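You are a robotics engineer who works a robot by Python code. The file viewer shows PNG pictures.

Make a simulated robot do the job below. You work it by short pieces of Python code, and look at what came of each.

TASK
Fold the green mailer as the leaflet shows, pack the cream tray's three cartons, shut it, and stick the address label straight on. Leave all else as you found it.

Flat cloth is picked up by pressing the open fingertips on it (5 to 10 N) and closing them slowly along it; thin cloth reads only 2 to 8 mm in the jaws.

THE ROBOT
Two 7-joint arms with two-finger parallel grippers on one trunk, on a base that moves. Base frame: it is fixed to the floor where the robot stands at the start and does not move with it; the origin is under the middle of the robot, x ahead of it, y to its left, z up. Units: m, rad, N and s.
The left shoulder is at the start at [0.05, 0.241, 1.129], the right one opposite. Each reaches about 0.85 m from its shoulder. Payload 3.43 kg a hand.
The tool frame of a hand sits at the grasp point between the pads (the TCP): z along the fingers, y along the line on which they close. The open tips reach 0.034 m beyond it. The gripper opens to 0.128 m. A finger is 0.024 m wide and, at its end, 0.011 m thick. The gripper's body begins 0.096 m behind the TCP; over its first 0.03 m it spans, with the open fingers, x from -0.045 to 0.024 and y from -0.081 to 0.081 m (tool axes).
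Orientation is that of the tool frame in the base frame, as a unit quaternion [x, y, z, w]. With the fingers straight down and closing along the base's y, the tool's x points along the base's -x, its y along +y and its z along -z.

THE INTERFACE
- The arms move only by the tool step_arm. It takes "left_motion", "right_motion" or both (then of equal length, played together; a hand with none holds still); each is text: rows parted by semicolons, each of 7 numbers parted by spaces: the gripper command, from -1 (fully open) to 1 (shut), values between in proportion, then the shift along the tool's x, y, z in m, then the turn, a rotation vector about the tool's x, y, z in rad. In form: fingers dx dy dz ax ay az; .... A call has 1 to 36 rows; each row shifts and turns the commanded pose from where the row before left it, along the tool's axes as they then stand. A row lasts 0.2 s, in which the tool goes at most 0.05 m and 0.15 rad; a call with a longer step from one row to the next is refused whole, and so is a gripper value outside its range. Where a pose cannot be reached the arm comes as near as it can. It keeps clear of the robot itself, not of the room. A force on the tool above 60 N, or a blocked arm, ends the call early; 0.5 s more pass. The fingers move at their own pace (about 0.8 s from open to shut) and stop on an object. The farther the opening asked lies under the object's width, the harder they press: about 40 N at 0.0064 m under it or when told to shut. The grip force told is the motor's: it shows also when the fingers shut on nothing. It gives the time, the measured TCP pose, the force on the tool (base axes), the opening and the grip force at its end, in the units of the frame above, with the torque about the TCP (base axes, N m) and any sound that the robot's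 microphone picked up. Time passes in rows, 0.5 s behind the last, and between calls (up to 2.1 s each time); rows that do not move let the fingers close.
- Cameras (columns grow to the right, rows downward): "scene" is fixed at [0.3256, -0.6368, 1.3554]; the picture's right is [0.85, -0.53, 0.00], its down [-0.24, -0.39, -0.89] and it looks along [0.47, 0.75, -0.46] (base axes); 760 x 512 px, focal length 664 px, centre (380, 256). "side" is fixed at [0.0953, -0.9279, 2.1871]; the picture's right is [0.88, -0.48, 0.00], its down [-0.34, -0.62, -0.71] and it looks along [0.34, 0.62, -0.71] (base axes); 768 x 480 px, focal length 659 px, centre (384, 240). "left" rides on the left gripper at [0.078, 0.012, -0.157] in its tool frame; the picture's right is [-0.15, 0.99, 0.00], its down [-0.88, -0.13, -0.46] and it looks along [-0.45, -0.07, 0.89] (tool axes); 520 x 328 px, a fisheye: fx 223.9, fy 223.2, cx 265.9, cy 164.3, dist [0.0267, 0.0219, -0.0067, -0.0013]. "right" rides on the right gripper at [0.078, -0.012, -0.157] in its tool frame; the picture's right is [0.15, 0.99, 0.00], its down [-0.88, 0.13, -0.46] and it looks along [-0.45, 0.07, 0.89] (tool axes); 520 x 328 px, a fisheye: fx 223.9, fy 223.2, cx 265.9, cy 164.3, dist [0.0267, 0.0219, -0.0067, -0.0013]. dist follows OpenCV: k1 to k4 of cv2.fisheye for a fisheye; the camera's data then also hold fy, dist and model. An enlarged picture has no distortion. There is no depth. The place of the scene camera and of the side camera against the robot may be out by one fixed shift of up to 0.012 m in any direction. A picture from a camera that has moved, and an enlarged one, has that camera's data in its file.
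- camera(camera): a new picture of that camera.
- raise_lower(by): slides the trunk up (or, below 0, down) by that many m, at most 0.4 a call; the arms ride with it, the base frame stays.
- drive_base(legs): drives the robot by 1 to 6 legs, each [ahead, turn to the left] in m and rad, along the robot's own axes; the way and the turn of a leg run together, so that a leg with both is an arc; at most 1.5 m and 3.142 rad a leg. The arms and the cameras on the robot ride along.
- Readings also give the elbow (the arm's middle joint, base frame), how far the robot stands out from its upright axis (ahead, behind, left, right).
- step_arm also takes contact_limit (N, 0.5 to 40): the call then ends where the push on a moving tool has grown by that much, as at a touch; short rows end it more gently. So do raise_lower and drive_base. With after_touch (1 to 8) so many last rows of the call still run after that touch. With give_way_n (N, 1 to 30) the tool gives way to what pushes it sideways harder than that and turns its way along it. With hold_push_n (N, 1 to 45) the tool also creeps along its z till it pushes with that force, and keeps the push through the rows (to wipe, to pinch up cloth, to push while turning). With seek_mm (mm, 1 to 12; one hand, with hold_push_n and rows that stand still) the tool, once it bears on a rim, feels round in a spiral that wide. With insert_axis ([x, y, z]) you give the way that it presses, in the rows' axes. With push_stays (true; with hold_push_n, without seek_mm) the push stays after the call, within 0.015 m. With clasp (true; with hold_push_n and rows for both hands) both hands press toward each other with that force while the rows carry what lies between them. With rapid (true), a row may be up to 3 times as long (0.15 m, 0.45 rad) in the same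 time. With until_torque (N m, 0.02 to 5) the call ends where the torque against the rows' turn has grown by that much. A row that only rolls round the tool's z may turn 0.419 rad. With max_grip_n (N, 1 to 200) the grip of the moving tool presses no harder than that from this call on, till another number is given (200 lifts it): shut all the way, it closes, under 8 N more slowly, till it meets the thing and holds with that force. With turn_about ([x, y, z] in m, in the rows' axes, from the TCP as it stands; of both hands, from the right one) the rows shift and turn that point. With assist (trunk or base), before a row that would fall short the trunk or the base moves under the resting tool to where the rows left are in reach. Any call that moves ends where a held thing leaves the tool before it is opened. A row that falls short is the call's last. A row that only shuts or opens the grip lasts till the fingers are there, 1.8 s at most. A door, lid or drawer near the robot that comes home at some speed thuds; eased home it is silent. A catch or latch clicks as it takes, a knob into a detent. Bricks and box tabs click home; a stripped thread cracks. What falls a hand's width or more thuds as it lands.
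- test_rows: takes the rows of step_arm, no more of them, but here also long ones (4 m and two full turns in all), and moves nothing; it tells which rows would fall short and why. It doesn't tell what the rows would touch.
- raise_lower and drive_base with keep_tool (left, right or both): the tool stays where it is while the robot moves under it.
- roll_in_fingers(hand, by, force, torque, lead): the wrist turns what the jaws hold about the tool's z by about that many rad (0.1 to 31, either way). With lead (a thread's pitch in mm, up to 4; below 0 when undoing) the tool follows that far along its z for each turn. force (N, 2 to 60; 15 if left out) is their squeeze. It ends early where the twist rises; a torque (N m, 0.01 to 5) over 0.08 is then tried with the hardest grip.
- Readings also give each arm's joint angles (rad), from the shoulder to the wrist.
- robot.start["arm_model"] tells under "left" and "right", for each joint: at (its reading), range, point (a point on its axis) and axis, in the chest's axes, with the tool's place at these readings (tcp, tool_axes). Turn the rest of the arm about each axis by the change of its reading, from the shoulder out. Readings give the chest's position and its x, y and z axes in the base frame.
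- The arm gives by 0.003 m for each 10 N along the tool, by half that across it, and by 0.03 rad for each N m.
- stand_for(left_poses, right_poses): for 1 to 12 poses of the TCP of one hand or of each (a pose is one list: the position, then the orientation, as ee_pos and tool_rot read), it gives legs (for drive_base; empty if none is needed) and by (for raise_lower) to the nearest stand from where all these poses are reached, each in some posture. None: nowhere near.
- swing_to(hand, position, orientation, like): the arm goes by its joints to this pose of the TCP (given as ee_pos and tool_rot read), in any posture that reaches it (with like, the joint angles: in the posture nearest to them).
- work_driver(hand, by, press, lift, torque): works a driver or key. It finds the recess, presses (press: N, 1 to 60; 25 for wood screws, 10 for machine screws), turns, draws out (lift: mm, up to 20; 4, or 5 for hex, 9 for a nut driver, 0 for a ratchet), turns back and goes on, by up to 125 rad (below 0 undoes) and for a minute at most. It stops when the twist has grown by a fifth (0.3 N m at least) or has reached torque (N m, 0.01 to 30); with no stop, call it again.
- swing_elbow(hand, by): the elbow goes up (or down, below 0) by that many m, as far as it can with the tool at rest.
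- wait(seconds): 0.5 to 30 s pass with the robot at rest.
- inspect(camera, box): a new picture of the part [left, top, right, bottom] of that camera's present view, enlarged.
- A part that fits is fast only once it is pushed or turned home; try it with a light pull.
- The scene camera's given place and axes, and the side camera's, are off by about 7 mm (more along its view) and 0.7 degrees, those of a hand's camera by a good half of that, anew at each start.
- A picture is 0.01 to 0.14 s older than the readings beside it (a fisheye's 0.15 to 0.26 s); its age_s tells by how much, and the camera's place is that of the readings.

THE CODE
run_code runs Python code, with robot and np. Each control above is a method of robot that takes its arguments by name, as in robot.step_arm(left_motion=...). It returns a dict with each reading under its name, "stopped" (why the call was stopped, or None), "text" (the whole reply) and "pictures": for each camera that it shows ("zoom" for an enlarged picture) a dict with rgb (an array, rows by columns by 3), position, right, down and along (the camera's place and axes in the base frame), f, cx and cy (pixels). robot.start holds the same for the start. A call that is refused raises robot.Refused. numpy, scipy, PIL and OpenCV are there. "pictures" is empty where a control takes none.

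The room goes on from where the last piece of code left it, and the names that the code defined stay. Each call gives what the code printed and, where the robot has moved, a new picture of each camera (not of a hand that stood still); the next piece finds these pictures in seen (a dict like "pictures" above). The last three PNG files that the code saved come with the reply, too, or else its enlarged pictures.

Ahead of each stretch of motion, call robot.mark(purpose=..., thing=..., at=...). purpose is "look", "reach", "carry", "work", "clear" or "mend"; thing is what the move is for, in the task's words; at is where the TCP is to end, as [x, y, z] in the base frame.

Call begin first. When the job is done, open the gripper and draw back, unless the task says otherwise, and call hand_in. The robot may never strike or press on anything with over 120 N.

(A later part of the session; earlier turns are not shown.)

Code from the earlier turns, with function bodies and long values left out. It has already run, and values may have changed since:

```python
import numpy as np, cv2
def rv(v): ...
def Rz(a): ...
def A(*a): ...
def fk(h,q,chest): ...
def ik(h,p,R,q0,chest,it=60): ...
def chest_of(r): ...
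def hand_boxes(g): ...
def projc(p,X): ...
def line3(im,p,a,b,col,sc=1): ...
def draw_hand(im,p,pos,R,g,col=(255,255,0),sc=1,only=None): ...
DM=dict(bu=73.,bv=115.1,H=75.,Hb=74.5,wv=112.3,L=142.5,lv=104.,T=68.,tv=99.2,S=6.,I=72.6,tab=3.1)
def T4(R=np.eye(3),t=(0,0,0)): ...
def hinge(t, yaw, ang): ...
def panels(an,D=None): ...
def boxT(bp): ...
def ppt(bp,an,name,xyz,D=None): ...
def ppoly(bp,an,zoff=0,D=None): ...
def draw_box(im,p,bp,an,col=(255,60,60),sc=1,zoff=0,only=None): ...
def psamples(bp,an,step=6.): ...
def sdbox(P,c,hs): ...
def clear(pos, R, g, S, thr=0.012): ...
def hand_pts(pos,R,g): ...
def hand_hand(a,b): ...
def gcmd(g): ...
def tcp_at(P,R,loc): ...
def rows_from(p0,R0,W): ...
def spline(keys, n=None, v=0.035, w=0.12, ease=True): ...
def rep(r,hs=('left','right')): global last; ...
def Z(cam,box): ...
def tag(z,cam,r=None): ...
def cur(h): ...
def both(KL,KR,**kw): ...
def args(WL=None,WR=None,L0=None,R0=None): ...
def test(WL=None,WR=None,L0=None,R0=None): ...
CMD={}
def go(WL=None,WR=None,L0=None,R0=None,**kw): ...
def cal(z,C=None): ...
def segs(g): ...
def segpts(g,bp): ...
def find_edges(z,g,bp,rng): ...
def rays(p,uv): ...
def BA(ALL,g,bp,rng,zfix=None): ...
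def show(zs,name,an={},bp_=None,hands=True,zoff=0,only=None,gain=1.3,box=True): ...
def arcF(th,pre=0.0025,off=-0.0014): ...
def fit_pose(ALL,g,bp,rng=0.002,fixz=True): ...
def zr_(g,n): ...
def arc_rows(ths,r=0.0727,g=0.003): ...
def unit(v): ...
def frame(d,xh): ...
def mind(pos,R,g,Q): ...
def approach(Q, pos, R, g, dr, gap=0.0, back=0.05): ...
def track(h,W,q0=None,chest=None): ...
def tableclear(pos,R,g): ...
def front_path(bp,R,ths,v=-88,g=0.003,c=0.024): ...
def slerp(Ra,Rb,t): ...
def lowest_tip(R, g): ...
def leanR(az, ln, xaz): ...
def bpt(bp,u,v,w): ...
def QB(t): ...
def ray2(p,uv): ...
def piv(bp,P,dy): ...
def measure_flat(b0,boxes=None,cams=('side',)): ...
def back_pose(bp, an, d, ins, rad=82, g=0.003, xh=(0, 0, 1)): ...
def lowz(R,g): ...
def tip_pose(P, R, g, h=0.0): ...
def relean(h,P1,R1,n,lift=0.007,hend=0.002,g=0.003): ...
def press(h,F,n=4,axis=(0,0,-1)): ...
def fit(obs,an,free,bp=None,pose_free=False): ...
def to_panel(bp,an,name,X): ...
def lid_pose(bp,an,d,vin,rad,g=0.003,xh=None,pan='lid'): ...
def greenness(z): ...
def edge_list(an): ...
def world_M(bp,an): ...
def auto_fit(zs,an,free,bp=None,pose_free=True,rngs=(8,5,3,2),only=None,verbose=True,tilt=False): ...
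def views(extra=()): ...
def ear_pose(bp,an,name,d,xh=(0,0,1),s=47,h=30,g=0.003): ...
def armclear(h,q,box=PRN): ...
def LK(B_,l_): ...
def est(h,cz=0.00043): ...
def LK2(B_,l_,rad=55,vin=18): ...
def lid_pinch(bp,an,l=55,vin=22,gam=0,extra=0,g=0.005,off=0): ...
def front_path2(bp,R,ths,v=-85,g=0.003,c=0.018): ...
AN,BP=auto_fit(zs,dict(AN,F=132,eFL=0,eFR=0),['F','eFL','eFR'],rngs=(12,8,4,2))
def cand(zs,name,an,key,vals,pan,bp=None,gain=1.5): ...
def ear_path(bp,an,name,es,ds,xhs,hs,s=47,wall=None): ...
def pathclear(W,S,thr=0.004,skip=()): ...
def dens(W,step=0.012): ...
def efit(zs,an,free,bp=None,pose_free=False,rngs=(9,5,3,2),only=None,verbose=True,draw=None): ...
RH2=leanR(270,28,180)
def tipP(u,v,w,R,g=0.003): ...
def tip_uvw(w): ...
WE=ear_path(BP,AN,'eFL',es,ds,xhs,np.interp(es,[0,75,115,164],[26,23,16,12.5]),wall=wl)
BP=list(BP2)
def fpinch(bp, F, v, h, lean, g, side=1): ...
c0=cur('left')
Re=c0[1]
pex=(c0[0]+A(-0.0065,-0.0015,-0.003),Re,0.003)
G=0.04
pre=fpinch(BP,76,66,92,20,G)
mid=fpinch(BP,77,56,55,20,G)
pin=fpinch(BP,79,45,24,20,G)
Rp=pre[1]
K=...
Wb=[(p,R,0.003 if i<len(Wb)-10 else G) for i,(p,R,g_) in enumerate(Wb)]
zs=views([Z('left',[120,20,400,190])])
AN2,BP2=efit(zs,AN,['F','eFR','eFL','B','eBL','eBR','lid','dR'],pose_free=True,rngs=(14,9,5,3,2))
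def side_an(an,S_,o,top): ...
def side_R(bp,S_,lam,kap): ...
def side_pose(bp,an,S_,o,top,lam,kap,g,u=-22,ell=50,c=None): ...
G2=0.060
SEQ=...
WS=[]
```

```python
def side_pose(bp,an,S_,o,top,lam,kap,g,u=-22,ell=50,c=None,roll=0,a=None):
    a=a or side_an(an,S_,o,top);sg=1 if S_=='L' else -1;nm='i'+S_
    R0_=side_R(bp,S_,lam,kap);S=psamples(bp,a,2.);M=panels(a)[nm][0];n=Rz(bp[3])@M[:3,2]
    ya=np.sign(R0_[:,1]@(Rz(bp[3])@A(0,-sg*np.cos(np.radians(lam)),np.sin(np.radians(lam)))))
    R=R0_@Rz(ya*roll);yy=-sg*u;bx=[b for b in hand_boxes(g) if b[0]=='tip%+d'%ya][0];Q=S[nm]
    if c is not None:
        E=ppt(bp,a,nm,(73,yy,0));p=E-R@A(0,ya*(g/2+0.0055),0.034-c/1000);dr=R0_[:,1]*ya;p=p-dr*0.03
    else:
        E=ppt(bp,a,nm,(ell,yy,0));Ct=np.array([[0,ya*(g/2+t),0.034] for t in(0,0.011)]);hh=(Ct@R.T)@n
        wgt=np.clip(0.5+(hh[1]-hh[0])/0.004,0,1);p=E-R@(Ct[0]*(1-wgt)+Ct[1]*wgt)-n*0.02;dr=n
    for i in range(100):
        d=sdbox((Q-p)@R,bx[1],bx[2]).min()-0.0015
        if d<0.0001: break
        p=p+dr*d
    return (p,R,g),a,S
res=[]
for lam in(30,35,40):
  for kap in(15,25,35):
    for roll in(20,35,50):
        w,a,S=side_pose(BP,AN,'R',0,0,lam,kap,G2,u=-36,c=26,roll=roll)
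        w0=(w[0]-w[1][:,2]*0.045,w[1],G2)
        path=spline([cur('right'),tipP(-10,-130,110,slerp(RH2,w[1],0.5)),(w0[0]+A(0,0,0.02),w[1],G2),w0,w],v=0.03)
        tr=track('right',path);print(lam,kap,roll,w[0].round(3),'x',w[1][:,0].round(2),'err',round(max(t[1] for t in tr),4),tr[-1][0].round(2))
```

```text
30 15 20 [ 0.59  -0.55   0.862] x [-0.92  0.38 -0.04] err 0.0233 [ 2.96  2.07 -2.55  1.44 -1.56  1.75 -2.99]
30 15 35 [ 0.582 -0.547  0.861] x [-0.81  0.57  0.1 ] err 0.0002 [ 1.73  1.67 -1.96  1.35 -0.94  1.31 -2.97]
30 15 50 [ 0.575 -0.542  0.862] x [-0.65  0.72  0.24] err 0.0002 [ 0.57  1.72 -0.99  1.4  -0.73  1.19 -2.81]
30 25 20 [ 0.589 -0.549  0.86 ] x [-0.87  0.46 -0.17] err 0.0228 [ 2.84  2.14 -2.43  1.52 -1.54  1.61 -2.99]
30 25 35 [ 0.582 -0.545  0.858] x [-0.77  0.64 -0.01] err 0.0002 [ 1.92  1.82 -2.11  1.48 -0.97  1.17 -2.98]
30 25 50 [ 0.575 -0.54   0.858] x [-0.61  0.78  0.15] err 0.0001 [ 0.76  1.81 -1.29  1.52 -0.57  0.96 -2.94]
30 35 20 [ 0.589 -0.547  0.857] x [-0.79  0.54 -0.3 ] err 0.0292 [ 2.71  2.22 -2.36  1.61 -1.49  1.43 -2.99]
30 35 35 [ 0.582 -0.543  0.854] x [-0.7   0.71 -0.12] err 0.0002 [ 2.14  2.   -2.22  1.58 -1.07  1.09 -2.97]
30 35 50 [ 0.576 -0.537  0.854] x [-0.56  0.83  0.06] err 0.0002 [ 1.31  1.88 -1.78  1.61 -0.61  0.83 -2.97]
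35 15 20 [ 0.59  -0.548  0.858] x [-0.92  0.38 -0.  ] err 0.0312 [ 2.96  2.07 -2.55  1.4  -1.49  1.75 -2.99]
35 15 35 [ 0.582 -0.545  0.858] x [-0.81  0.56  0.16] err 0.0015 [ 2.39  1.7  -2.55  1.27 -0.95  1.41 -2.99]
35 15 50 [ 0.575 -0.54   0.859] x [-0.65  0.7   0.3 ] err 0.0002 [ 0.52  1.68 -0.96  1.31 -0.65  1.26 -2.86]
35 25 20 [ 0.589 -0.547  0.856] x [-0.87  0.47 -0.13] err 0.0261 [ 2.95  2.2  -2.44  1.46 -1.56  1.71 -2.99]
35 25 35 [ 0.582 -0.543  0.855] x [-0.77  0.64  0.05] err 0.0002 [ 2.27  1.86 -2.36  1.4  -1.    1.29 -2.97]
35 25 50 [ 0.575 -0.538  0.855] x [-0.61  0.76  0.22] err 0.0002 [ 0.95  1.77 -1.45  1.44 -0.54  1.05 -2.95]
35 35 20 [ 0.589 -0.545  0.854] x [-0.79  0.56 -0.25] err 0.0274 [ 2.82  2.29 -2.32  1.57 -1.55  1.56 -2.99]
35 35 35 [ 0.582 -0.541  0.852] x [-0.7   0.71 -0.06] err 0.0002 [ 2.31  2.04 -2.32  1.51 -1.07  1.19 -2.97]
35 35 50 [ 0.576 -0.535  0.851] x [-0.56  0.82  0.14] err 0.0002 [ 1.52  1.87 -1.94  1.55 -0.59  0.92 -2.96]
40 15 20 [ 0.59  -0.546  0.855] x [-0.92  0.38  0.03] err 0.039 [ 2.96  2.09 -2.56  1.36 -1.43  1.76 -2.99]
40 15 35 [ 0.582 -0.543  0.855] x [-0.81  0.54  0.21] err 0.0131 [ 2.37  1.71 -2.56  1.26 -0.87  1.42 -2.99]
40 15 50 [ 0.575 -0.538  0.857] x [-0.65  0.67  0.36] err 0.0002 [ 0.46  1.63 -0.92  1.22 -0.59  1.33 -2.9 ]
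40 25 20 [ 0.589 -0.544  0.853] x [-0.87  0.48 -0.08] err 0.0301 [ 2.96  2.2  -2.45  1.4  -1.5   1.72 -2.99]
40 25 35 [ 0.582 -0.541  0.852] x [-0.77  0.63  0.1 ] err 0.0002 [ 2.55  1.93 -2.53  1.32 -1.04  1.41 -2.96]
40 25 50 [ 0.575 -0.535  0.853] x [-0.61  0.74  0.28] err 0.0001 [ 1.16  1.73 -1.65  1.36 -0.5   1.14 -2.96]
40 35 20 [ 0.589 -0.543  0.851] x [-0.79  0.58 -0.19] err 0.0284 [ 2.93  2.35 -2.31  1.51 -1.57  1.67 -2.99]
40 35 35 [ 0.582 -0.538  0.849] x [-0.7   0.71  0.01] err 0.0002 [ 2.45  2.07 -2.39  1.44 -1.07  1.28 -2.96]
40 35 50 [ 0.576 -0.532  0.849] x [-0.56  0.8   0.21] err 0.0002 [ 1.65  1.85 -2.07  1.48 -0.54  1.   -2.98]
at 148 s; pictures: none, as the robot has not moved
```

```python
SEQ=[(0,0,36,14,58,-34,dict(c=27)),(4,10,37,14,55,-34,dict(c=27)),(13,14,38,13,50,-33,dict(c=27)),(24,16,38,12,43,-32,dict(c=27)),(35,16,38,11,35,-30,dict(ell=49)),(47,16,37,9,27,-28,dict(ell=49)),(59,16,35,7,19,-26,dict(ell=49)),(71,16,33,5,11,-24,dict(ell=49)),(82,16,31,3,5,-22,dict(ell=49)),(90,20,29,2,1,-22,dict(ell=49)),(90,36,27,1,0,-22,dict(ell=49)),(90,54,25,0,0,-22,dict(ell=49)),(90,72,23,0,0,-22,dict(ell=48)),(90,90,20,0,0,-22,dict(ell=47))]
WS=[]
for o,top,lam,kap,roll,u_,kw in SEQ:
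    w,a,S=side_pose(BP,dict(AN,F=79 if o<75 else 90,eFR=79 if o<50 else 90,eBR=87 if o<75 else 90),'R',o,top,lam,kap,G2,u=u_,roll=roll,**kw);WS.append(w)
    print(o,top,w[0].round(4),[(float(c[0]),c[1],c[2]) for c in clear(*w,S,0.012)][:4])
eR=est('right');pr=cur('right')[0];R0s=WS[0][1];d0=R0s[:,2];upn=side_R(BP,'R',36,14)[:,1];print(upn)
w1=(WS[0][0]-upn*0.008,R0s,G2);w0=(w1[0]-d0*0.042,R0s,G2)
K=[(pr+A(0,0,0.004),RH2,0.003),tipP(-3,-42,55,RH2),tipP(-12,-85,105,slerp(RH2,R0s,0.15)),tipP(-28,-170,108,slerp(RH2,R0s,0.45)),(w0[0]+A(0,0.015,0.04),slerp(RH2,R0s,0.9),G2),w0,w1]
Wb=[K[0]]+spline(K,v=0.036,w=0.12,ease=True);Wb=[(p,R,0.003 if i<6 else G2) for i,(p,R,g_) in enumerate(Wb)];print(len(Wb))
print(pathclear(Wb,psamples(BP,AN,4.),0.007))
al=Wb+WS
for (q,e,el),w in list(zip(track('right',al),al))[::2]: print('   ',q.round(2),np.round(e,4),hand_hand(w,cur('left')),el.round(2))
t_=test(WR=al,R0=eR)
```

```text
0 0 [ 0.5744 -0.5364  0.8598] [(0.0, 'tip+1', 'iR'), (11.5, 'fin+1', 'iR')]
4 10 [ 0.5753 -0.5347  0.8826] [(0.0, 'tip+1', 'iR'), (11.2, 'fin+1', 'iR')]
13 14 [ 0.5779 -0.5285  0.9097] [(0.0, 'tip+1', 'iR'), (11.0, 'fin+1', 'iR')]
24 16 [ 0.5814 -0.5167  0.9374] [(0.0, 'tip+1', 'iR'), (10.8, 'fin+1', 'iR')]
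35 16 [ 0.5784 -0.5026  0.9615] [(0.0, 'tip+1', 'iR')]
47 16 [ 0.5856 -0.4852  0.9825] [(0.1, 'tip+1', 'iR')]
59 16 [ 0.5931 -0.4639  0.9992] [(0.0, 'tip+1', 'iR')]
71 16 [ 0.6007 -0.4384  1.0108] [(0.0, 'tip+1', 'iR')]
82 16 [ 0.6072 -0.4132  1.0164] [(0.0, 'tip+1', 'iR')]
90 20 [ 0.6098 -0.3906  1.0167] [(0.0, 'tip+1', 'iR')]
90 36 [ 0.6105 -0.3762  1.0119] [(0.0, 'tip+1', 'iR')]
90 54 [ 0.6106 -0.3629  1.002 ] [(-0.0, 'tip+1', 'iR')]
90 72 [ 0.61   -0.3475  0.9919] [(0.0, 'tip+1', 'iR'), (5.9, 'tip-1', 'oR'), (7.4, 'tip-1', 'sR'), (8.8, 'tip-1', 'eFR')]
90 90 [ 0.6098 -0.3413  0.9783] [(0.0, 'tip+1', 'iR'), (2.0, 'tip-1', 'oR'), (4.8, 'tip-1', 'eFR'), (8.0, 'tip-1', 'sR')]
[-0.03130267  0.80841118  0.58778525]
16
[(0, [(3.0, 'tip-1', 'base')])]
    [ 0.76  1.18 -0.6   1.87 -1.36  1.58 -2.56] 0.0001 (63, 'tip+1') [ 0.37 -0.52  1.05]
    [ 0.83  1.19 -0.57  1.86 -1.31  1.66 -2.54] 0.0 (70, 'tip+1') [ 0.37 -0.53  1.06]
    [ 0.91  1.27 -0.51  1.78 -1.19  1.77 -2.47] 0.0 (121, 'fin+1') [ 0.36 -0.53  1.09]
    [ 0.81  1.45 -0.47  1.66 -1.08  1.73 -2.5 ] 0.0 (155, 'body') [ 0.31 -0.55  1.12]
    [ 0.69  1.62 -0.52  1.52 -0.94  1.66 -2.56] 0.0 (219, 'body') [ 0.28 -0.55  1.15]
    [ 0.6   1.74 -0.71  1.39 -0.77  1.54 -2.69] 0.0001 (268, 'tip+1') [ 0.26 -0.55  1.18]
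    [ 0.55  1.71 -0.85  1.23 -0.69  1.46 -2.73] 0.0 (307, 'tip+1') [ 0.26 -0.55  1.17]
    [ 0.51  1.65 -0.93  1.23 -0.66  1.34 -2.74] 0.0 (307, 'tip+1') [ 0.27 -0.55  1.15]
    [ 0.5   1.67 -0.94  1.3  -0.66  1.28 -2.71] 0.0 (292, 'tip+1') [ 0.27 -0.55  1.15]
    [ 0.56  1.7  -0.86  1.32 -0.68  1.4  -2.75] 0.0 (275, 'tip+1') [ 0.27 -0.55  1.16]
    [ 0.62  1.74 -0.77  1.42 -0.72  1.49 -2.84] 0.0 (248, 'tip+1') [ 0.26 -0.55  1.17]
    [ 0.69  1.63 -0.56  1.51 -0.91  1.63 -2.85] 0.0 (218, 'tip+1') [ 0.28 -0.55  1.15]
    [ 0.81  1.42 -0.44  1.61 -1.11  1.8  -2.8 ] 0.0 (170, 'body') [ 0.32 -0.55  1.11]
    [ 0.87  1.32 -0.46  1.72 -1.21  1.85 -2.73] 0.0 (139, 'body') [ 0.34 -0.54  1.09]
    [ 0.88  1.27 -0.5   1.82 -1.28  1.83 -2.62] 0.0 (107, 'fin+1') [ 0.36 -0.53  1.08]
TEST: every row is in reach
at 148 s; pictures: scene, side
```

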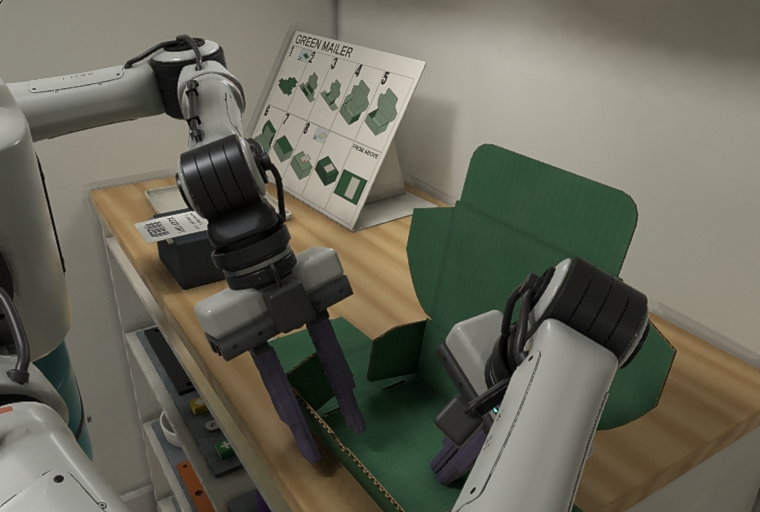

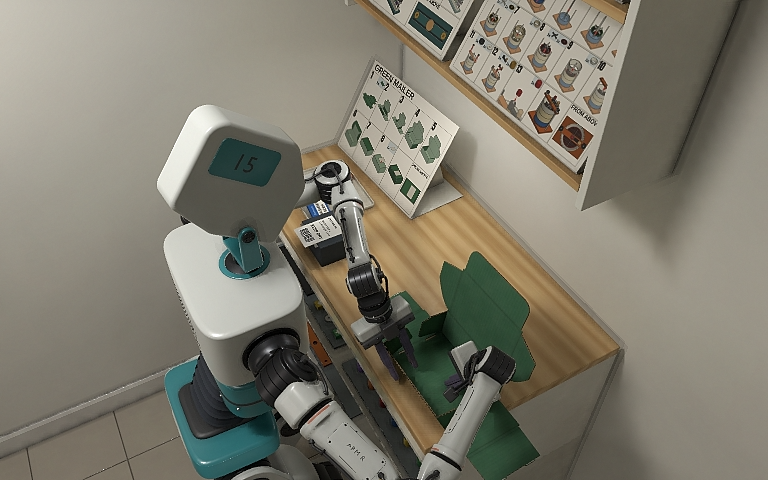

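```python
robot.mark(purpose='work',thing='front wall of the green mailer (hold it)',at=CMD['left'][0].tolist())
pl_=(CMD['left'][0]+A(-0.0005,0,0),CMD['left'][1],0.0)
print(gcmd(0.0))
r=go(WL=[pl_]*3,L0=CMD['left'],max_grip_n=35)
eR=est('right')
robot.mark(purpose='reach',thing='right side wall of the green mailer',at=Wb[-1][0].tolist())
r=go(WR=Wb,R0=eR)
zs=views([Z('right',[150,20,430,190])])
AN2,BP2=efit(zs,AN,['F','eFR','eFL','B','eBL','eBR','lid','oR'],pose_free=True,rngs=(9,5,3,2))
show([zs[1],zs[-1]],'a.png',an=AN2,bp_=BP2)
```

```text
1.0
t 150.5 stopped: None
  left pos [ 0.5426 -0.1858  0.9345] z [ 0.194 -0.34  -0.92 ] x [ 0.032  0.94  -0.341] F [2.0, -0.5, 1.1] M [0.01, -0.04, -0.06] gap 0.0026 gf 39.8 q [ 1.7  -0.12 -1.61  1.78  1.38 -1.23  0.39]
  right pos [ 0.6296 -0.2852  0.9169] z [ 0.006  0.475 -0.88 ] x [-1.     0.001 -0.006] F [-4.8, -0.3, 22.2] M [0.09, 0.09, 0.03] gap 0.0007 gf 0.0 q [ 0.75  1.19 -0.6   1.88 -1.36  1.56 -2.57]
  > left joints allow a turn about the tool's z of: [3.316, -2.793]
  > stops so far: 1
  chest [0.2188, 0.0008, 1.1346] [0.2216, 0.0049, 0.003]
  err left [-0.3  1.3 -0.9] [-0.33 -0.17 -0.11]
t 154.7 stopped: None
  left pos [ 0.5437 -0.1864  0.9337] z [ 0.192 -0.34  -0.92 ] x [ 0.028  0.939 -0.341] F [-1.1, 0.8, 3.8] M [-0.64, -0.05, -0.08] gap 0.0026 gf 39.9 q [ 1.7  -0.12 -1.61  1.78  1.38 -1.23  0.39]
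  right pos [ 0.5706 -0.5435  0.8571] z [ 0.213  0.575 -0.79 ] x [-0.539  0.744  0.396] F [0.3, -0.2, -0.3] M [0.01, -0.03, 0.0] gap 0.0607 gf 0.1 q [ 0.52  1.67 -0.96  1.28 -0.66  1.3  -2.72]
  > right joints allow a turn about the tool's z of: [6.283, -0.175]
  > stops so far: 1
  chest [0.2197, -0.0003, 1.1345] [0.2216, 0.0049, 0.003]
  err right [-4.  -0.6  2. ] [-0.31  0.55 -0.07]
{'F': 79.1, 'eFR': 78.7, 'eFL': 85.3, 'B': 79.3, 'eBL': 87.0, 'eBR': 85.0, 'lid': -0.3, 'oR': -0.0} [ 0.6286 -0.2405  0.8805  2.3945] {'F': (46, 0.2), 'eFL': (13, 0.2), 'eBL': (34, 0.2), 'eBR': (40, 0.0), 'tuck': (69, 0.3), 'dL': (41, 0.5), 'dR': (45, 0.3), 'oL': (12, 0.2), 'iL': (48, 0.2), 'eFR': (15, 0.2), 'oR': (34, 0.5), 'iR': (45, 0.3)}
at 155 s; pictures: scene, right, left, side, a.png
```

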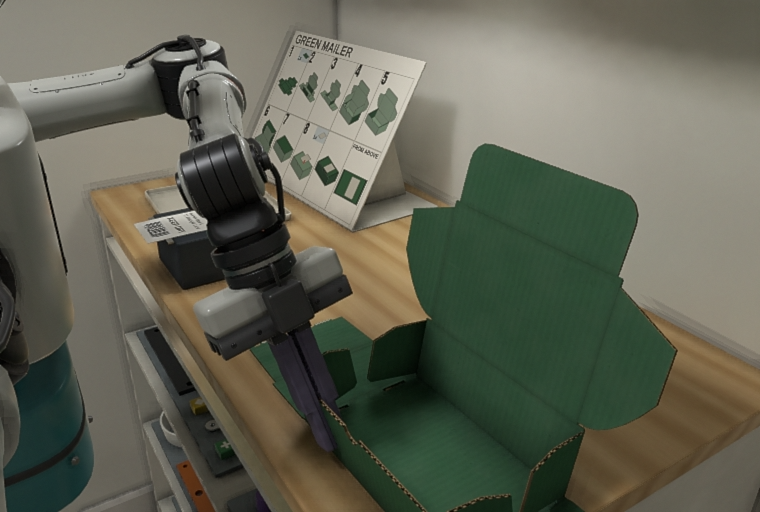

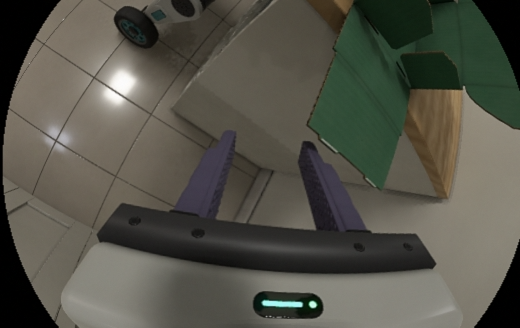

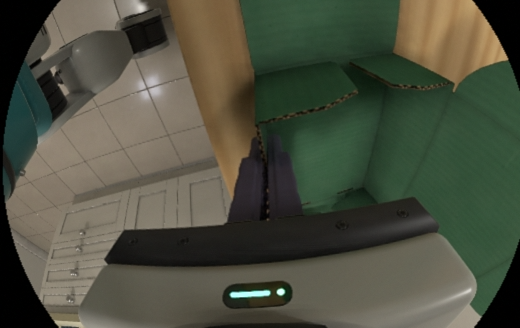

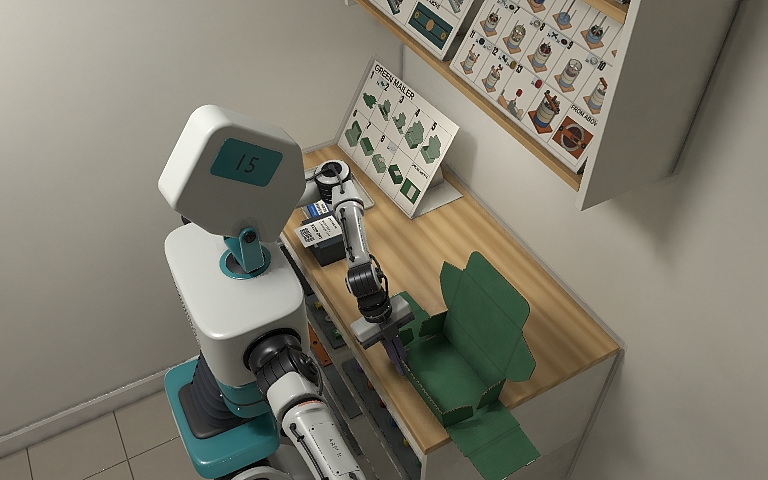

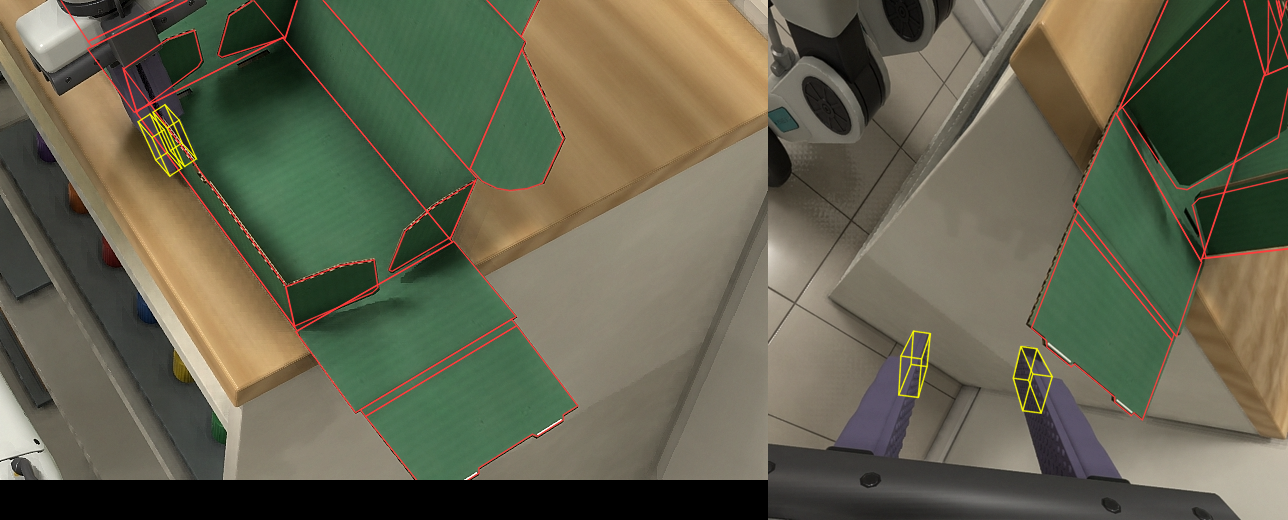

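```python
BP=list(BP2);AN.update(F=79.1,eFR=78.7,eFL=86,B=79.3,eBL=87,eBR=85,lid=-0.3)
def mkWS(seq,S_='R',g=G2,an=None):
    out=[]
    for o,top,lam,kap,roll,u_,kw in seq:
        out.append(side_pose(BP,an or AN,S_,o,top,lam,kap,g,u=u_,roll=roll,**kw)[0])
    return out
WS=mkWS(SEQ)
Wl=dens(WS[:8],0.015);print(len(Wl))
robot.mark(purpose='work',thing='right outer side wall of the green mailer',at=Wl[-1][0].tolist())
r=go(WR=Wl)
zs=views([Z('right',[150,20,430,190])])
AN2,BP2=efit(zs,side_an(dict(AN,eFR=85),'R',71,16),['F','eFR','B','eBR','lid','oR','sR','iR'],pose_free=True,rngs=(12,9,5,3,2))
show([zs[1],zs[-1]],'a.png',an=AN2,bp_=BP2)
```

```text
16
t 158.6 stopped: None
  left pos [ 0.5438 -0.1873  0.9346] z [ 0.194 -0.339 -0.921] x [ 0.026  0.94  -0.34 ] F [-0.5, 1.5, 2.6] M [0.08, -0.01, 0.11] gap 0.0026 gf 40.0 q [ 1.7  -0.12 -1.61  1.78  1.38 -1.23  0.39]
  right pos [ 0.6038 -0.4374  1.01  ] z [ 0.065  0.539 -0.84 ] x [-0.986  0.166  0.03 ] F [-0.6, -0.5, -0.1] M [-0.02, 0.04, 0.0] gap 0.0601 gf 0.0 q [ 0.78  1.51 -0.5   1.56 -1.04  1.73 -2.82]
  > right joints allow a turn about the tool's z of: [5.76, -0.175]
  > stops so far: 1
  chest [0.2197, -0.0003, 1.1345] [0.2216, 0.0049, 0.003]
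  err right [ 1.7  1.2 -0.8] [-0.43 -0.03  0.01]
{'F': 79.1, 'eFR': 85.8, 'B': 79.4, 'eBR': 85.0, 'lid': -0.5, 'oR': 72.6, 'sR': 12.0, 'iR': 0.2} [ 0.6296 -0.2394  0.8805  2.733 ] {'F': (45, 0.2), 'eFL': (17, 0.5), 'eBL': (42, 0.3), 'tuck': (70, 0.4), 'dL': (42, 0.5), 'dR': (32, 0.2), 'oL': (13, 0.1), 'iL': (54, 0.2), 'iR': (79, 0.2), 'eFR': (10, 0.2), 'oR': (33, 0.4)}
at 159 s; pictures: scene, right, side, a.png
```

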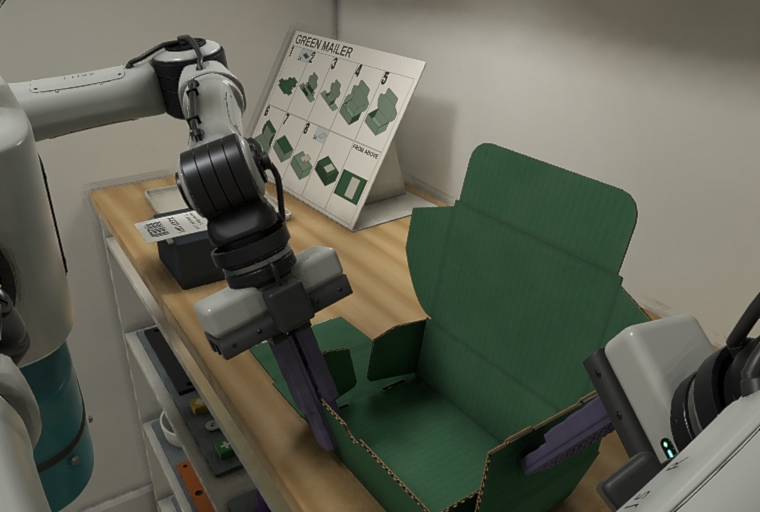

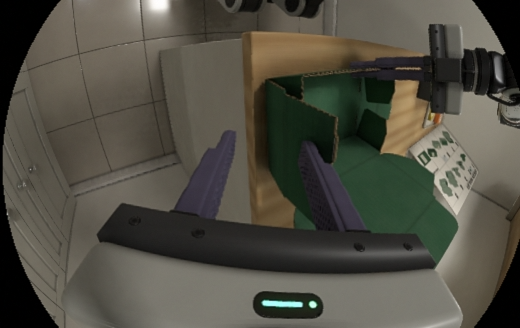

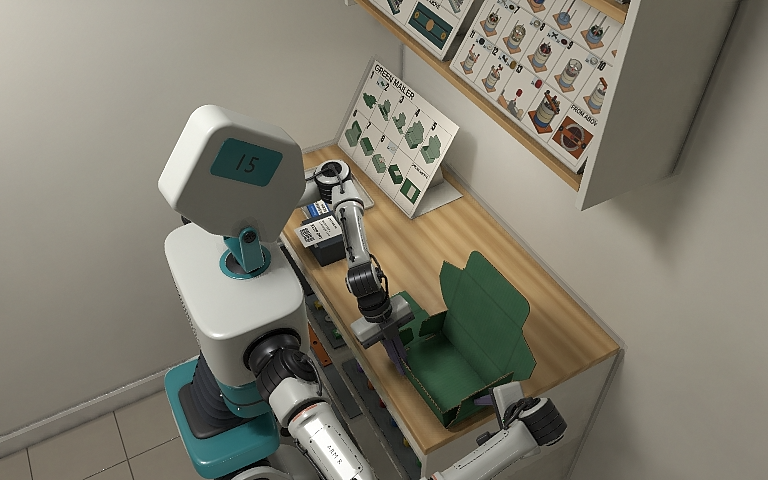

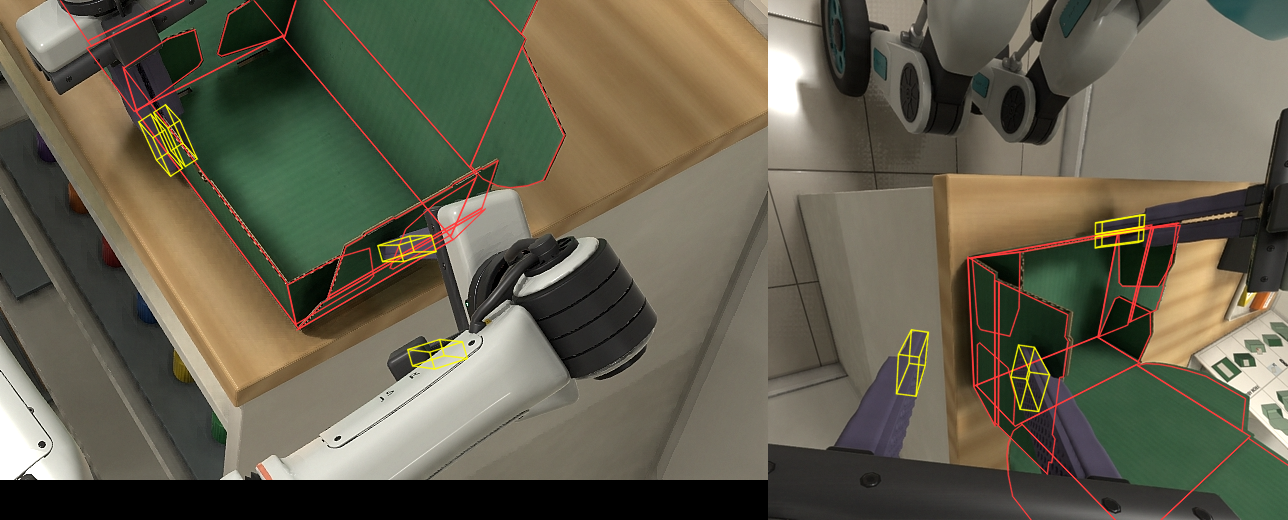

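```python
BP=list(BP2);AN.update(AN2)
WS=mkWS(SEQ,an=dict(AN,F=89.5,eFR=90,eBR=90))
def rot_about(w,P,ax,deg,g=None):
    Rr=rv(unit(ax)*np.radians(deg));return (P+Rr@(w[0]-P),Rr@w[1],w[2] if g is None else g)
Ph=bpt(BP,-DM['bu'],0,0);vv=Rz(BP[3])@A(0,1,0)
cl=cur('left')
WR_=dens([cur('right')]+WS[8:12],0.0075)[1:];n=len(WR_);print(n)
fr=np.clip((np.arange(n)+1)/4,0,1)
WL_=[rot_about(cl,Ph,vv,10.4*f_) for f_ in fr]
print([hand_hand(a,b) for a,b in zip(WL_,WR_)][::3])
robot.mark(purpose='work',thing='right inner side wall of the green mailer (roll it over)',at=WR_[-1][0].tolist())
r=go(WL=WL_,WR=WR_)
zs=views([Z('right',[150,20,430,190])])
AN2,BP2=efit(zs,side_an(dict(AN,F=89.5,eFR=90,eBR=90),'R',90,54),['F','eFR','B','eBR','lid','oR','sR','iR'],pose_free=True,rngs=(12,9,5,3,2))
show([zs[1],zs[-1]],'a.png',an=AN2,bp_=BP2)
```

```text
14
[(188, 'tip+1'), (169, 'tip+1'), (153, 'tip+1'), (140, 'tip+1'), (131, 'tip+1')]
t 161.9 stopped: None
  left pos [ 0.5526 -0.1863  0.9353] z [ 0.021 -0.345 -0.938] x [-0.038  0.938 -0.346] F [0.4, 1.6, 2.7] M [0.19, -0.13, 0.11] gap 0.0026 gf 40.2 q [ 1.63 -0.08 -1.55  1.65  1.55 -1.23  0.22]
  right pos [ 0.6132 -0.363   1.0021] z [-0.016  0.429 -0.903] x [-0.999 -0.048 -0.005] F [-0.7, -1.7, 1.0] M [0.0, 0.03, 0.02] gap 0.0601 gf 0.0 q [ 0.93  1.3  -0.54  1.75 -1.23  1.83 -2.7 ]
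  > left joints allow a turn about the tool's z of: [3.142, -2.793]
  > right joints allow a turn about the tool's z of: [5.76, -0.349]
  > stops so far: 1
  chest [0.2188, -0.0005, 1.1351] [0.2216, 0.0049, 0.003]
  err left [-1.1  0.5 -0.5] [ 0.1   0.24 -0.02]
  err right [-0.2 -1.1  0.1] [ 0.44 -0.25  0.03]
{'F': 89.4, 'eFR': 90.0, 'B': 79.6, 'eBR': 90.0, 'lid': -0.8, 'oR': 89.4, 'sR': 61.0, 'iR': -7.0} [ 0.6293 -0.2399  0.8805  2.6332] {'F': (60, 0.2), 'eFL': (7, 0.4), 'eBL': (40, 0.1), 'tuck': (63, 0.3), 'dL': (48, 0.5), 'dR': (9, 0.1), 'oL': (22, 0.0), 'iL': (55, 0.2), 'oR': (16, 0.1), 'iR': (19, 0.1)}
at 162 s; pictures: scene, right, left, side, a.png
```

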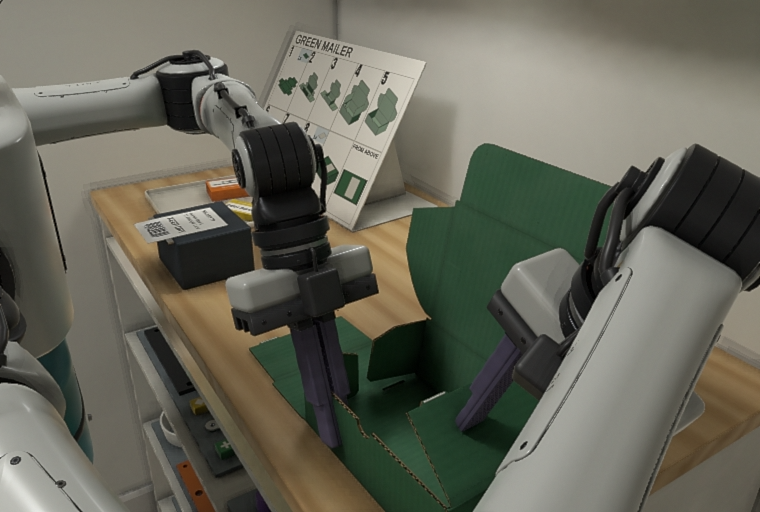

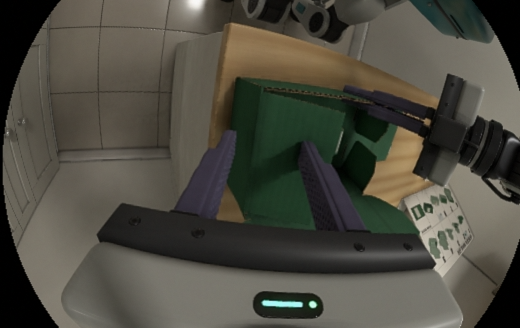

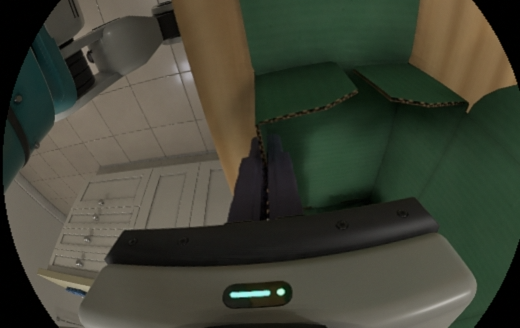

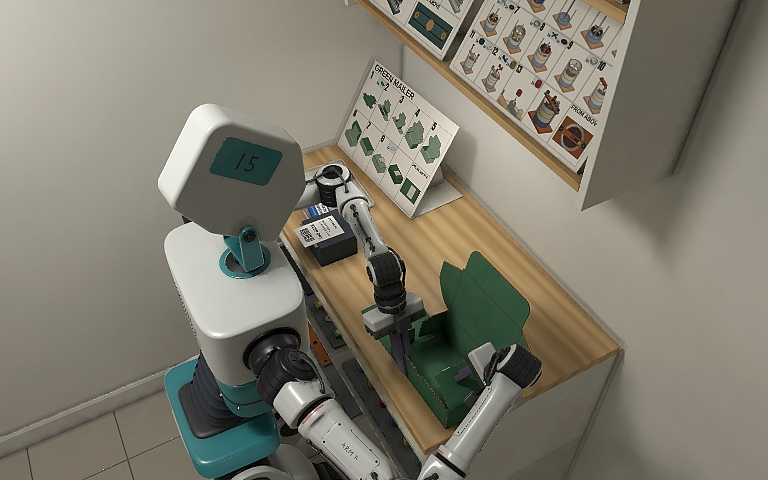

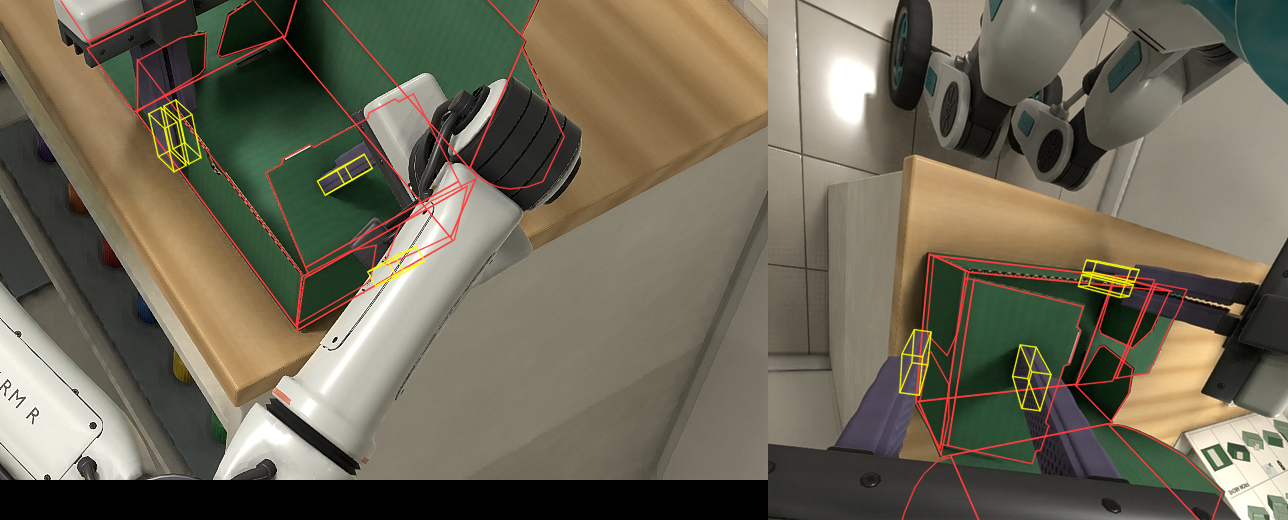

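```python
BP=list(BP2)
def roll_pose(bp,S_,phi,lam,g,u=-22,bias=1.5,ellmax=60):
    # finger B's pad tip at r=114.7+bias; finger A's pad tip on the inner panel at angle phi below level
    sg=1 if S_=='L' else -1;l=np.radians(lam);f_=np.radians(phi);G=g*1000
    rA=114.7+bias-G*np.cos(l)
    ell=(107.2-rA-1.5*np.sin(f_))/max(np.cos(f_),1e-3) if phi<80 else 52
    wA=73.8-ell*np.sin(f_)+1.5*np.cos(f_)
    rc=rA+G/2*np.cos(l);wc=wA-G/2*np.sin(l);R=side_R(bp,S_,lam,0)
    return (tcp_at(bpt(bp,u,sg*rc,wc),R,(0,0,0.034)),R,g),ell
WS=mkWS(SEQ[12:],an=dict(AN,F=89.5,eFR=90,eBR=90))
Wr=dens([cur('right')]+WS,0.008)[1:]
prev=Wr[-1]
for phi,lam,g_ in [(12,14,0.060),(24,8,0.060),(36,3,0.052),(48,0,0.045),(60,0,0.036)]:
    w,ell=roll_pose(BP,'R',phi,lam,g_);print(phi,round(ell,1),w[0].round(4),[(float(c[0]),c[1],c[2]) for c in clear(*w,psamples(BP,side_an(dict(AN,F=89.5,eFR=90,eBR=90),'R',90,90+phi),3.),0.006)][:4],hand_hand(w,cur('left')))
    Wr+=[((prev[0]+w[0])/2,slerp(prev[1],w[1],0.5),g_),w];prev=w
print(len(Wr))
robot.mark(purpose='work',thing='right inner side wall of the green mailer (roll it over)',at=Wr[-1][0].tolist())
r=go(WR=Wr)
zs=views([Z('right',[150,20,430,190])])
AN2,BP2=efit(zs,side_an(dict(AN,F=89.5,eFR=90,eBR=90),'R',90,150),['F','B','lid','oR','sR','iR'],pose_free=True,rngs=(12,9,5,3,2))
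show([Z('side',[420,350,530,460]),zs[-1]],'a.png',an=AN2,bp_=BP2)
show([Z('side',[420,350,530,460]),zs[-1]],'b.png',box=False,hands=False,gain=1.6)
```

```text
12 50.0 [ 0.6117 -0.3361  0.9711] [(0.1, 'tip+1', 'iR'), (1.6, 'tip-1', 'oR'), (4.5, 'tip-1', 'eFR')] (95, 'tip+1')
24 54.5 [ 0.6115 -0.332   0.963 ] [(0.3, 'tip+1', 'iR'), (1.7, 'tip-1', 'oR'), (4.4, 'tip-1', 'eFR'), (5.5, 'tip-1', 'sR')] (77, 'body')
36 52.0 [ 0.6116 -0.3328  0.9576] [(0.1, 'tip+1', 'iR'), (1.6, 'tip-1', 'oR'), (3.2, 'tip-1', 'sR'), (4.4, 'tip-1', 'eFR')] (66, 'body')
48 52.1 [ 0.6116 -0.3345  0.9506] [(0.0, 'tip+1', 'iR'), (1.5, 'tip-1', 'oR'), (1.5, 'tip-1', 'sR'), (3.7, 'fin-1', 'oR')] (61, 'body')
60 51.4 [ 0.6118 -0.339   0.9445] [(0.4, 'tip+1', 'iR'), (1.5, 'fin-1', 'oR'), (1.5, 'fin-1', 'sR'), (1.5, 'tip-1', 'oR')] (65, 'body')
15
t 165.3 stopped: stopped in row 15 (right hand): the held thing left the tool; the commanded pose is now the measured one
  left pos [ 0.5523 -0.1856  0.9355] z [ 0.02  -0.349 -0.937] x [-0.038  0.936 -0.35 ] F [0.3, -0.1, 0.4] M [-0.05, -0.12, 0.08] gap 0.0026 gf 40.0 q [ 1.64 -0.08 -1.54  1.66  1.56 -1.24  0.22]
  right pos [ 0.6114 -0.3376  0.9506] z [-0.004 -0.006 -1.   ] x [-0.999 -0.046  0.004] F [-0.1, -0.6, 0.0] M [0.09, 0.0, -0.01] gap 0.0392 gf 1.4 q [ 1.21  1.18 -0.94  2.01 -1.57  1.9  -2.4 ]
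  > right joints allow a turn about the tool's z of: [5.411, -0.524]
  > stops so far: 1
  > stopped in row 15 (right hand): the held thing left the tool; the commanded pose is now the measured one
  chest [0.2193, -0.0001, 1.1254] [0.2216, 0.0049, 0.003]
  err right [-0.4  1.4  6.1] [-0.35  0.22  0.  ]
{'F': 89.4, 'B': 82.6, 'lid': -0.6, 'oR': 89.0, 'sR': 177.3, 'iR': -33.3} [ 0.6289 -0.2382  0.8805  2.8636] {'F': (44, 0.2), 'eFL': (9, 0.4), 'eBL': (16, 0.2), 'eBR': (4, 0.8), 'tuck': (45, 0.2), 'dL': (35, 0.3), 'dR': (47, 0.4), 'oL': (22, 0.1), 'iL': (44, 0.3), 'oR': (32, 0.2), 'iR': (4, 0.2)}
at 165 s; pictures: scene, right, side, a.png, b.png
```

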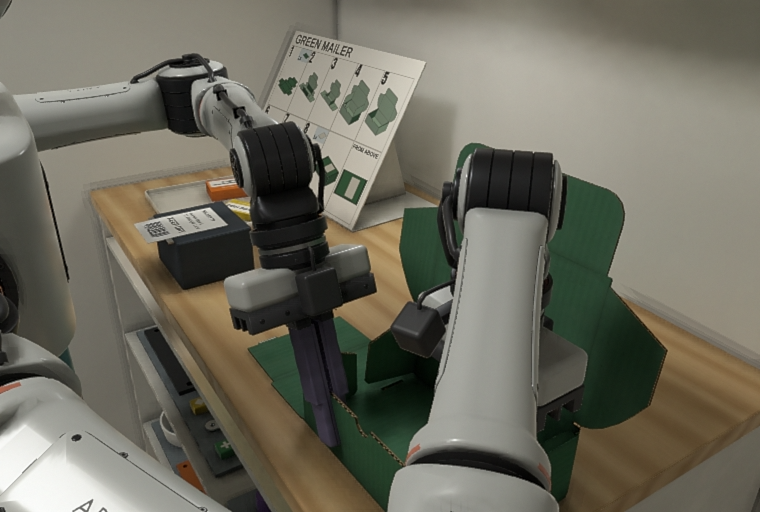

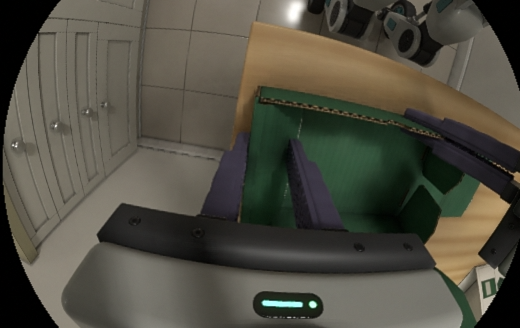

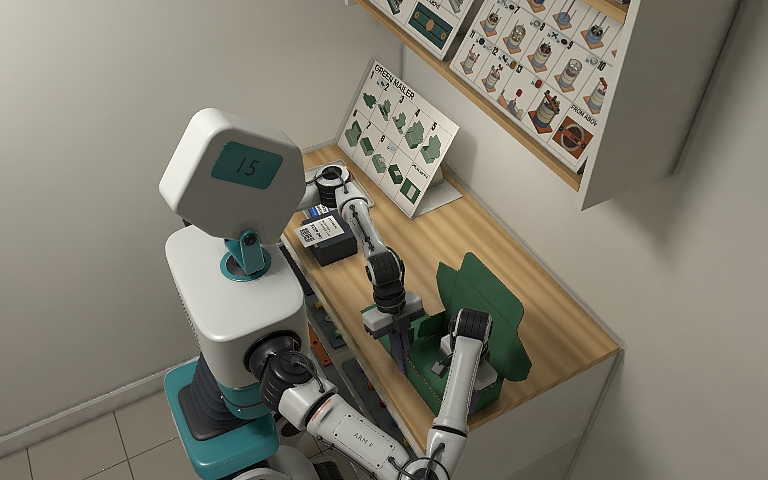

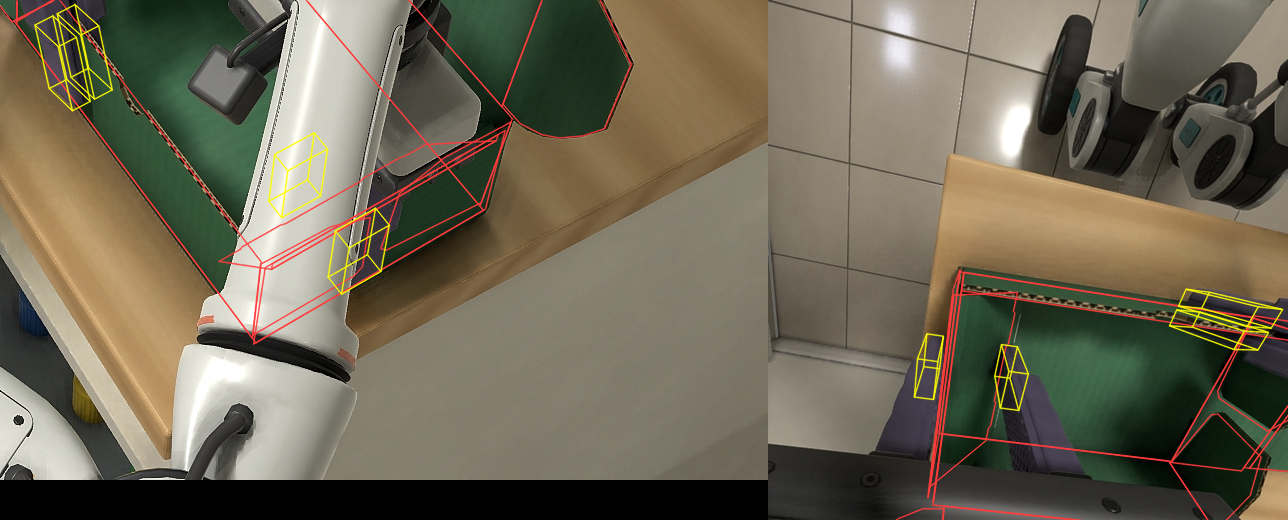

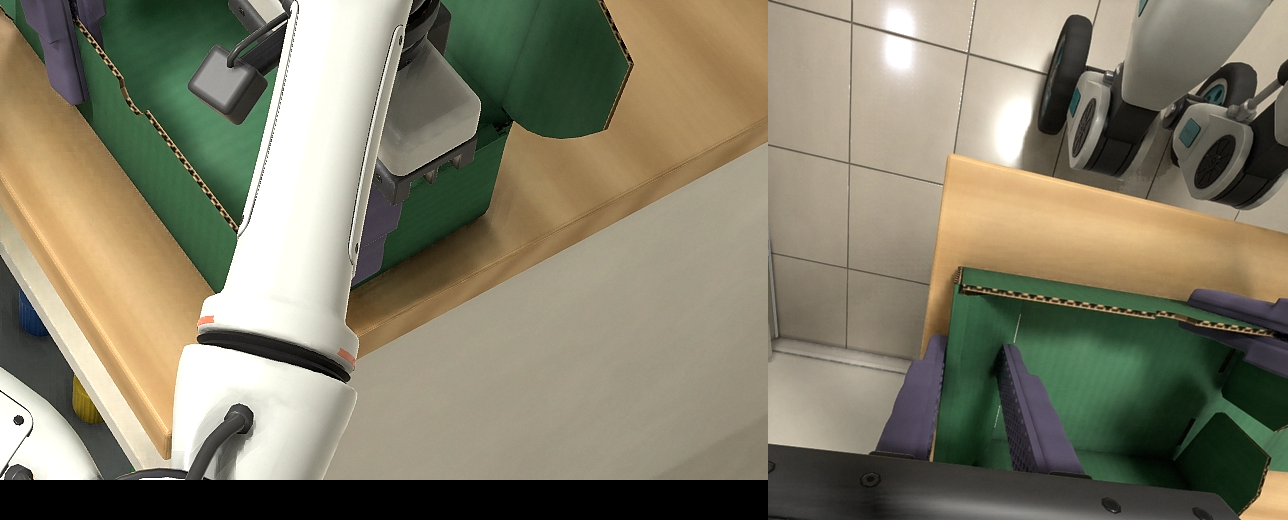

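```python
BP=list(BP2);AN.update(F=89.4,B=82.6,eFR=90,eBR=90)
prev=cur('right');Wr=[]
for phi,g_ in [(63,0.033),(72,0.026),(79,0.019),(85,0.013)]:
    w,ell=roll_pose(BP,'R',phi,0,g_,bias=1.5);
    if phi>=79: w=(A(w[0][0],w[0][1],0.8805+0.034+0.0225),w[1],g_)
    print(phi,round(ell,1),w[0].round(4))
    Wr+=[((prev[0]+w[0])/2,w[1],g_),w];prev=w
wf=(tcp_at(bpt(BP,-22,-110.7,22),prev[1],(0,0,0.034)),prev[1],0.0)
robot.mark(purpose='work',thing='right inner side wall of the green mailer (press it against the ears)',at=wf[0].tolist())
r=go(WR=Wr+[wf]*3,max_grip_n=45)
print(r['text'])
zs=[Z('right',[190,60,350,190])]
show([Z('side',[420,350,530,460]),zs[-1]],'b.png',box=False,hands=False,gain=1.6)
```

```text
63 49.9 [ 0.6119 -0.3389  0.9445]
72 50.4 [ 0.6121 -0.3424  0.9408]
79 44.7 [ 0.6122 -0.3459  0.937 ]
85 52 [ 0.6124 -0.3489  0.937 ]
t 167.7 stopped: None
  left pos [ 0.5519 -0.1835  0.9365] z [ 0.024 -0.345 -0.938] x [-0.039  0.938 -0.346] F [-0.6, 3.1, 1.7] M [0.1, -0.03, 0.11] gap 0.0026 gf 39.9 q [ 1.64 -0.08 -1.54  1.65  1.56 -1.25  0.22]
  right pos [ 0.6133 -0.3484  0.9432] z [ 0.006  0.    -1.   ] x [-0.999 -0.046 -0.006] F [1.2, 0.3, 13.1] M [0.01, 0.06, 0.03] gap 0.0084 gf 39.6 q [ 1.18  1.22 -0.93  2.   -1.58  1.86 -2.46]
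  > right joints allow a turn about the tool's z of: [5.411, -0.524]
  > stops so far: 1
  chest [0.2184, 0.0009, 1.1266] [0.2216, 0.0049, 0.003]
  err right [0.9 1.5 6.7] [ 0.01 -0.34 -0.23]
time_s: 167.7
left_ee_pos: [0.5519, -0.1835, 0.9365]
left_tool_rot: [0.681, 0.711, -0.118, 0.13]
left_force: [-0.6, 3.1, 1.7]
left_mean force: [-0.34, 3.4, 0.15]
left_wrist_torque: [0.1, -0.03, 0.11]
left_finger_gap: 0.0026
left_grasp_force: 39.9
left_joint angles: [1.642, -0.077, -1.539, 1.653, 1.56, -1.248, 0.223]
left_elbow: [0.5759, 0.1979, 1.1484]
right_ee_pos: [0.6133, -0.3484, 0.9432]
right_tool_rot: [-0.023, 1.0, 0.0, 0.003]
right_force: [1.2, 0.3, 13.1]
right_mean force: [0.41, 0.08, 12.37]
right_wrist_torque: [0.01, 0.06, 0.03]
right_finger_gap: 0.0084
right_grasp_force: 39.6
right_joint angles: [1.18, 1.22, -0.934, 2.0, -1.581, 1.862, -2.456]
right_elbow: [0.3819, -0.5293, 1.0938]
right joints allow a turn about the tool's z of: [5.411, -0.524]
trunk travel left (down, up): [-0.298, 0.103]
robot x, y, heading: [0.2216, 0.0049, 0.003]
stands out: [0.441, 0.28, 0.296, 0.595]
chest position: [0.2184, 0.0009, 1.1266]
chest axes: [[1.0, -0.0029, 0.0008], [0.0029, 1.0, -0.0011], [-0.0008, 0.0011, 1.0]]
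stops so far: 1
at 168 s; pictures: scene, right, side, b.png
```

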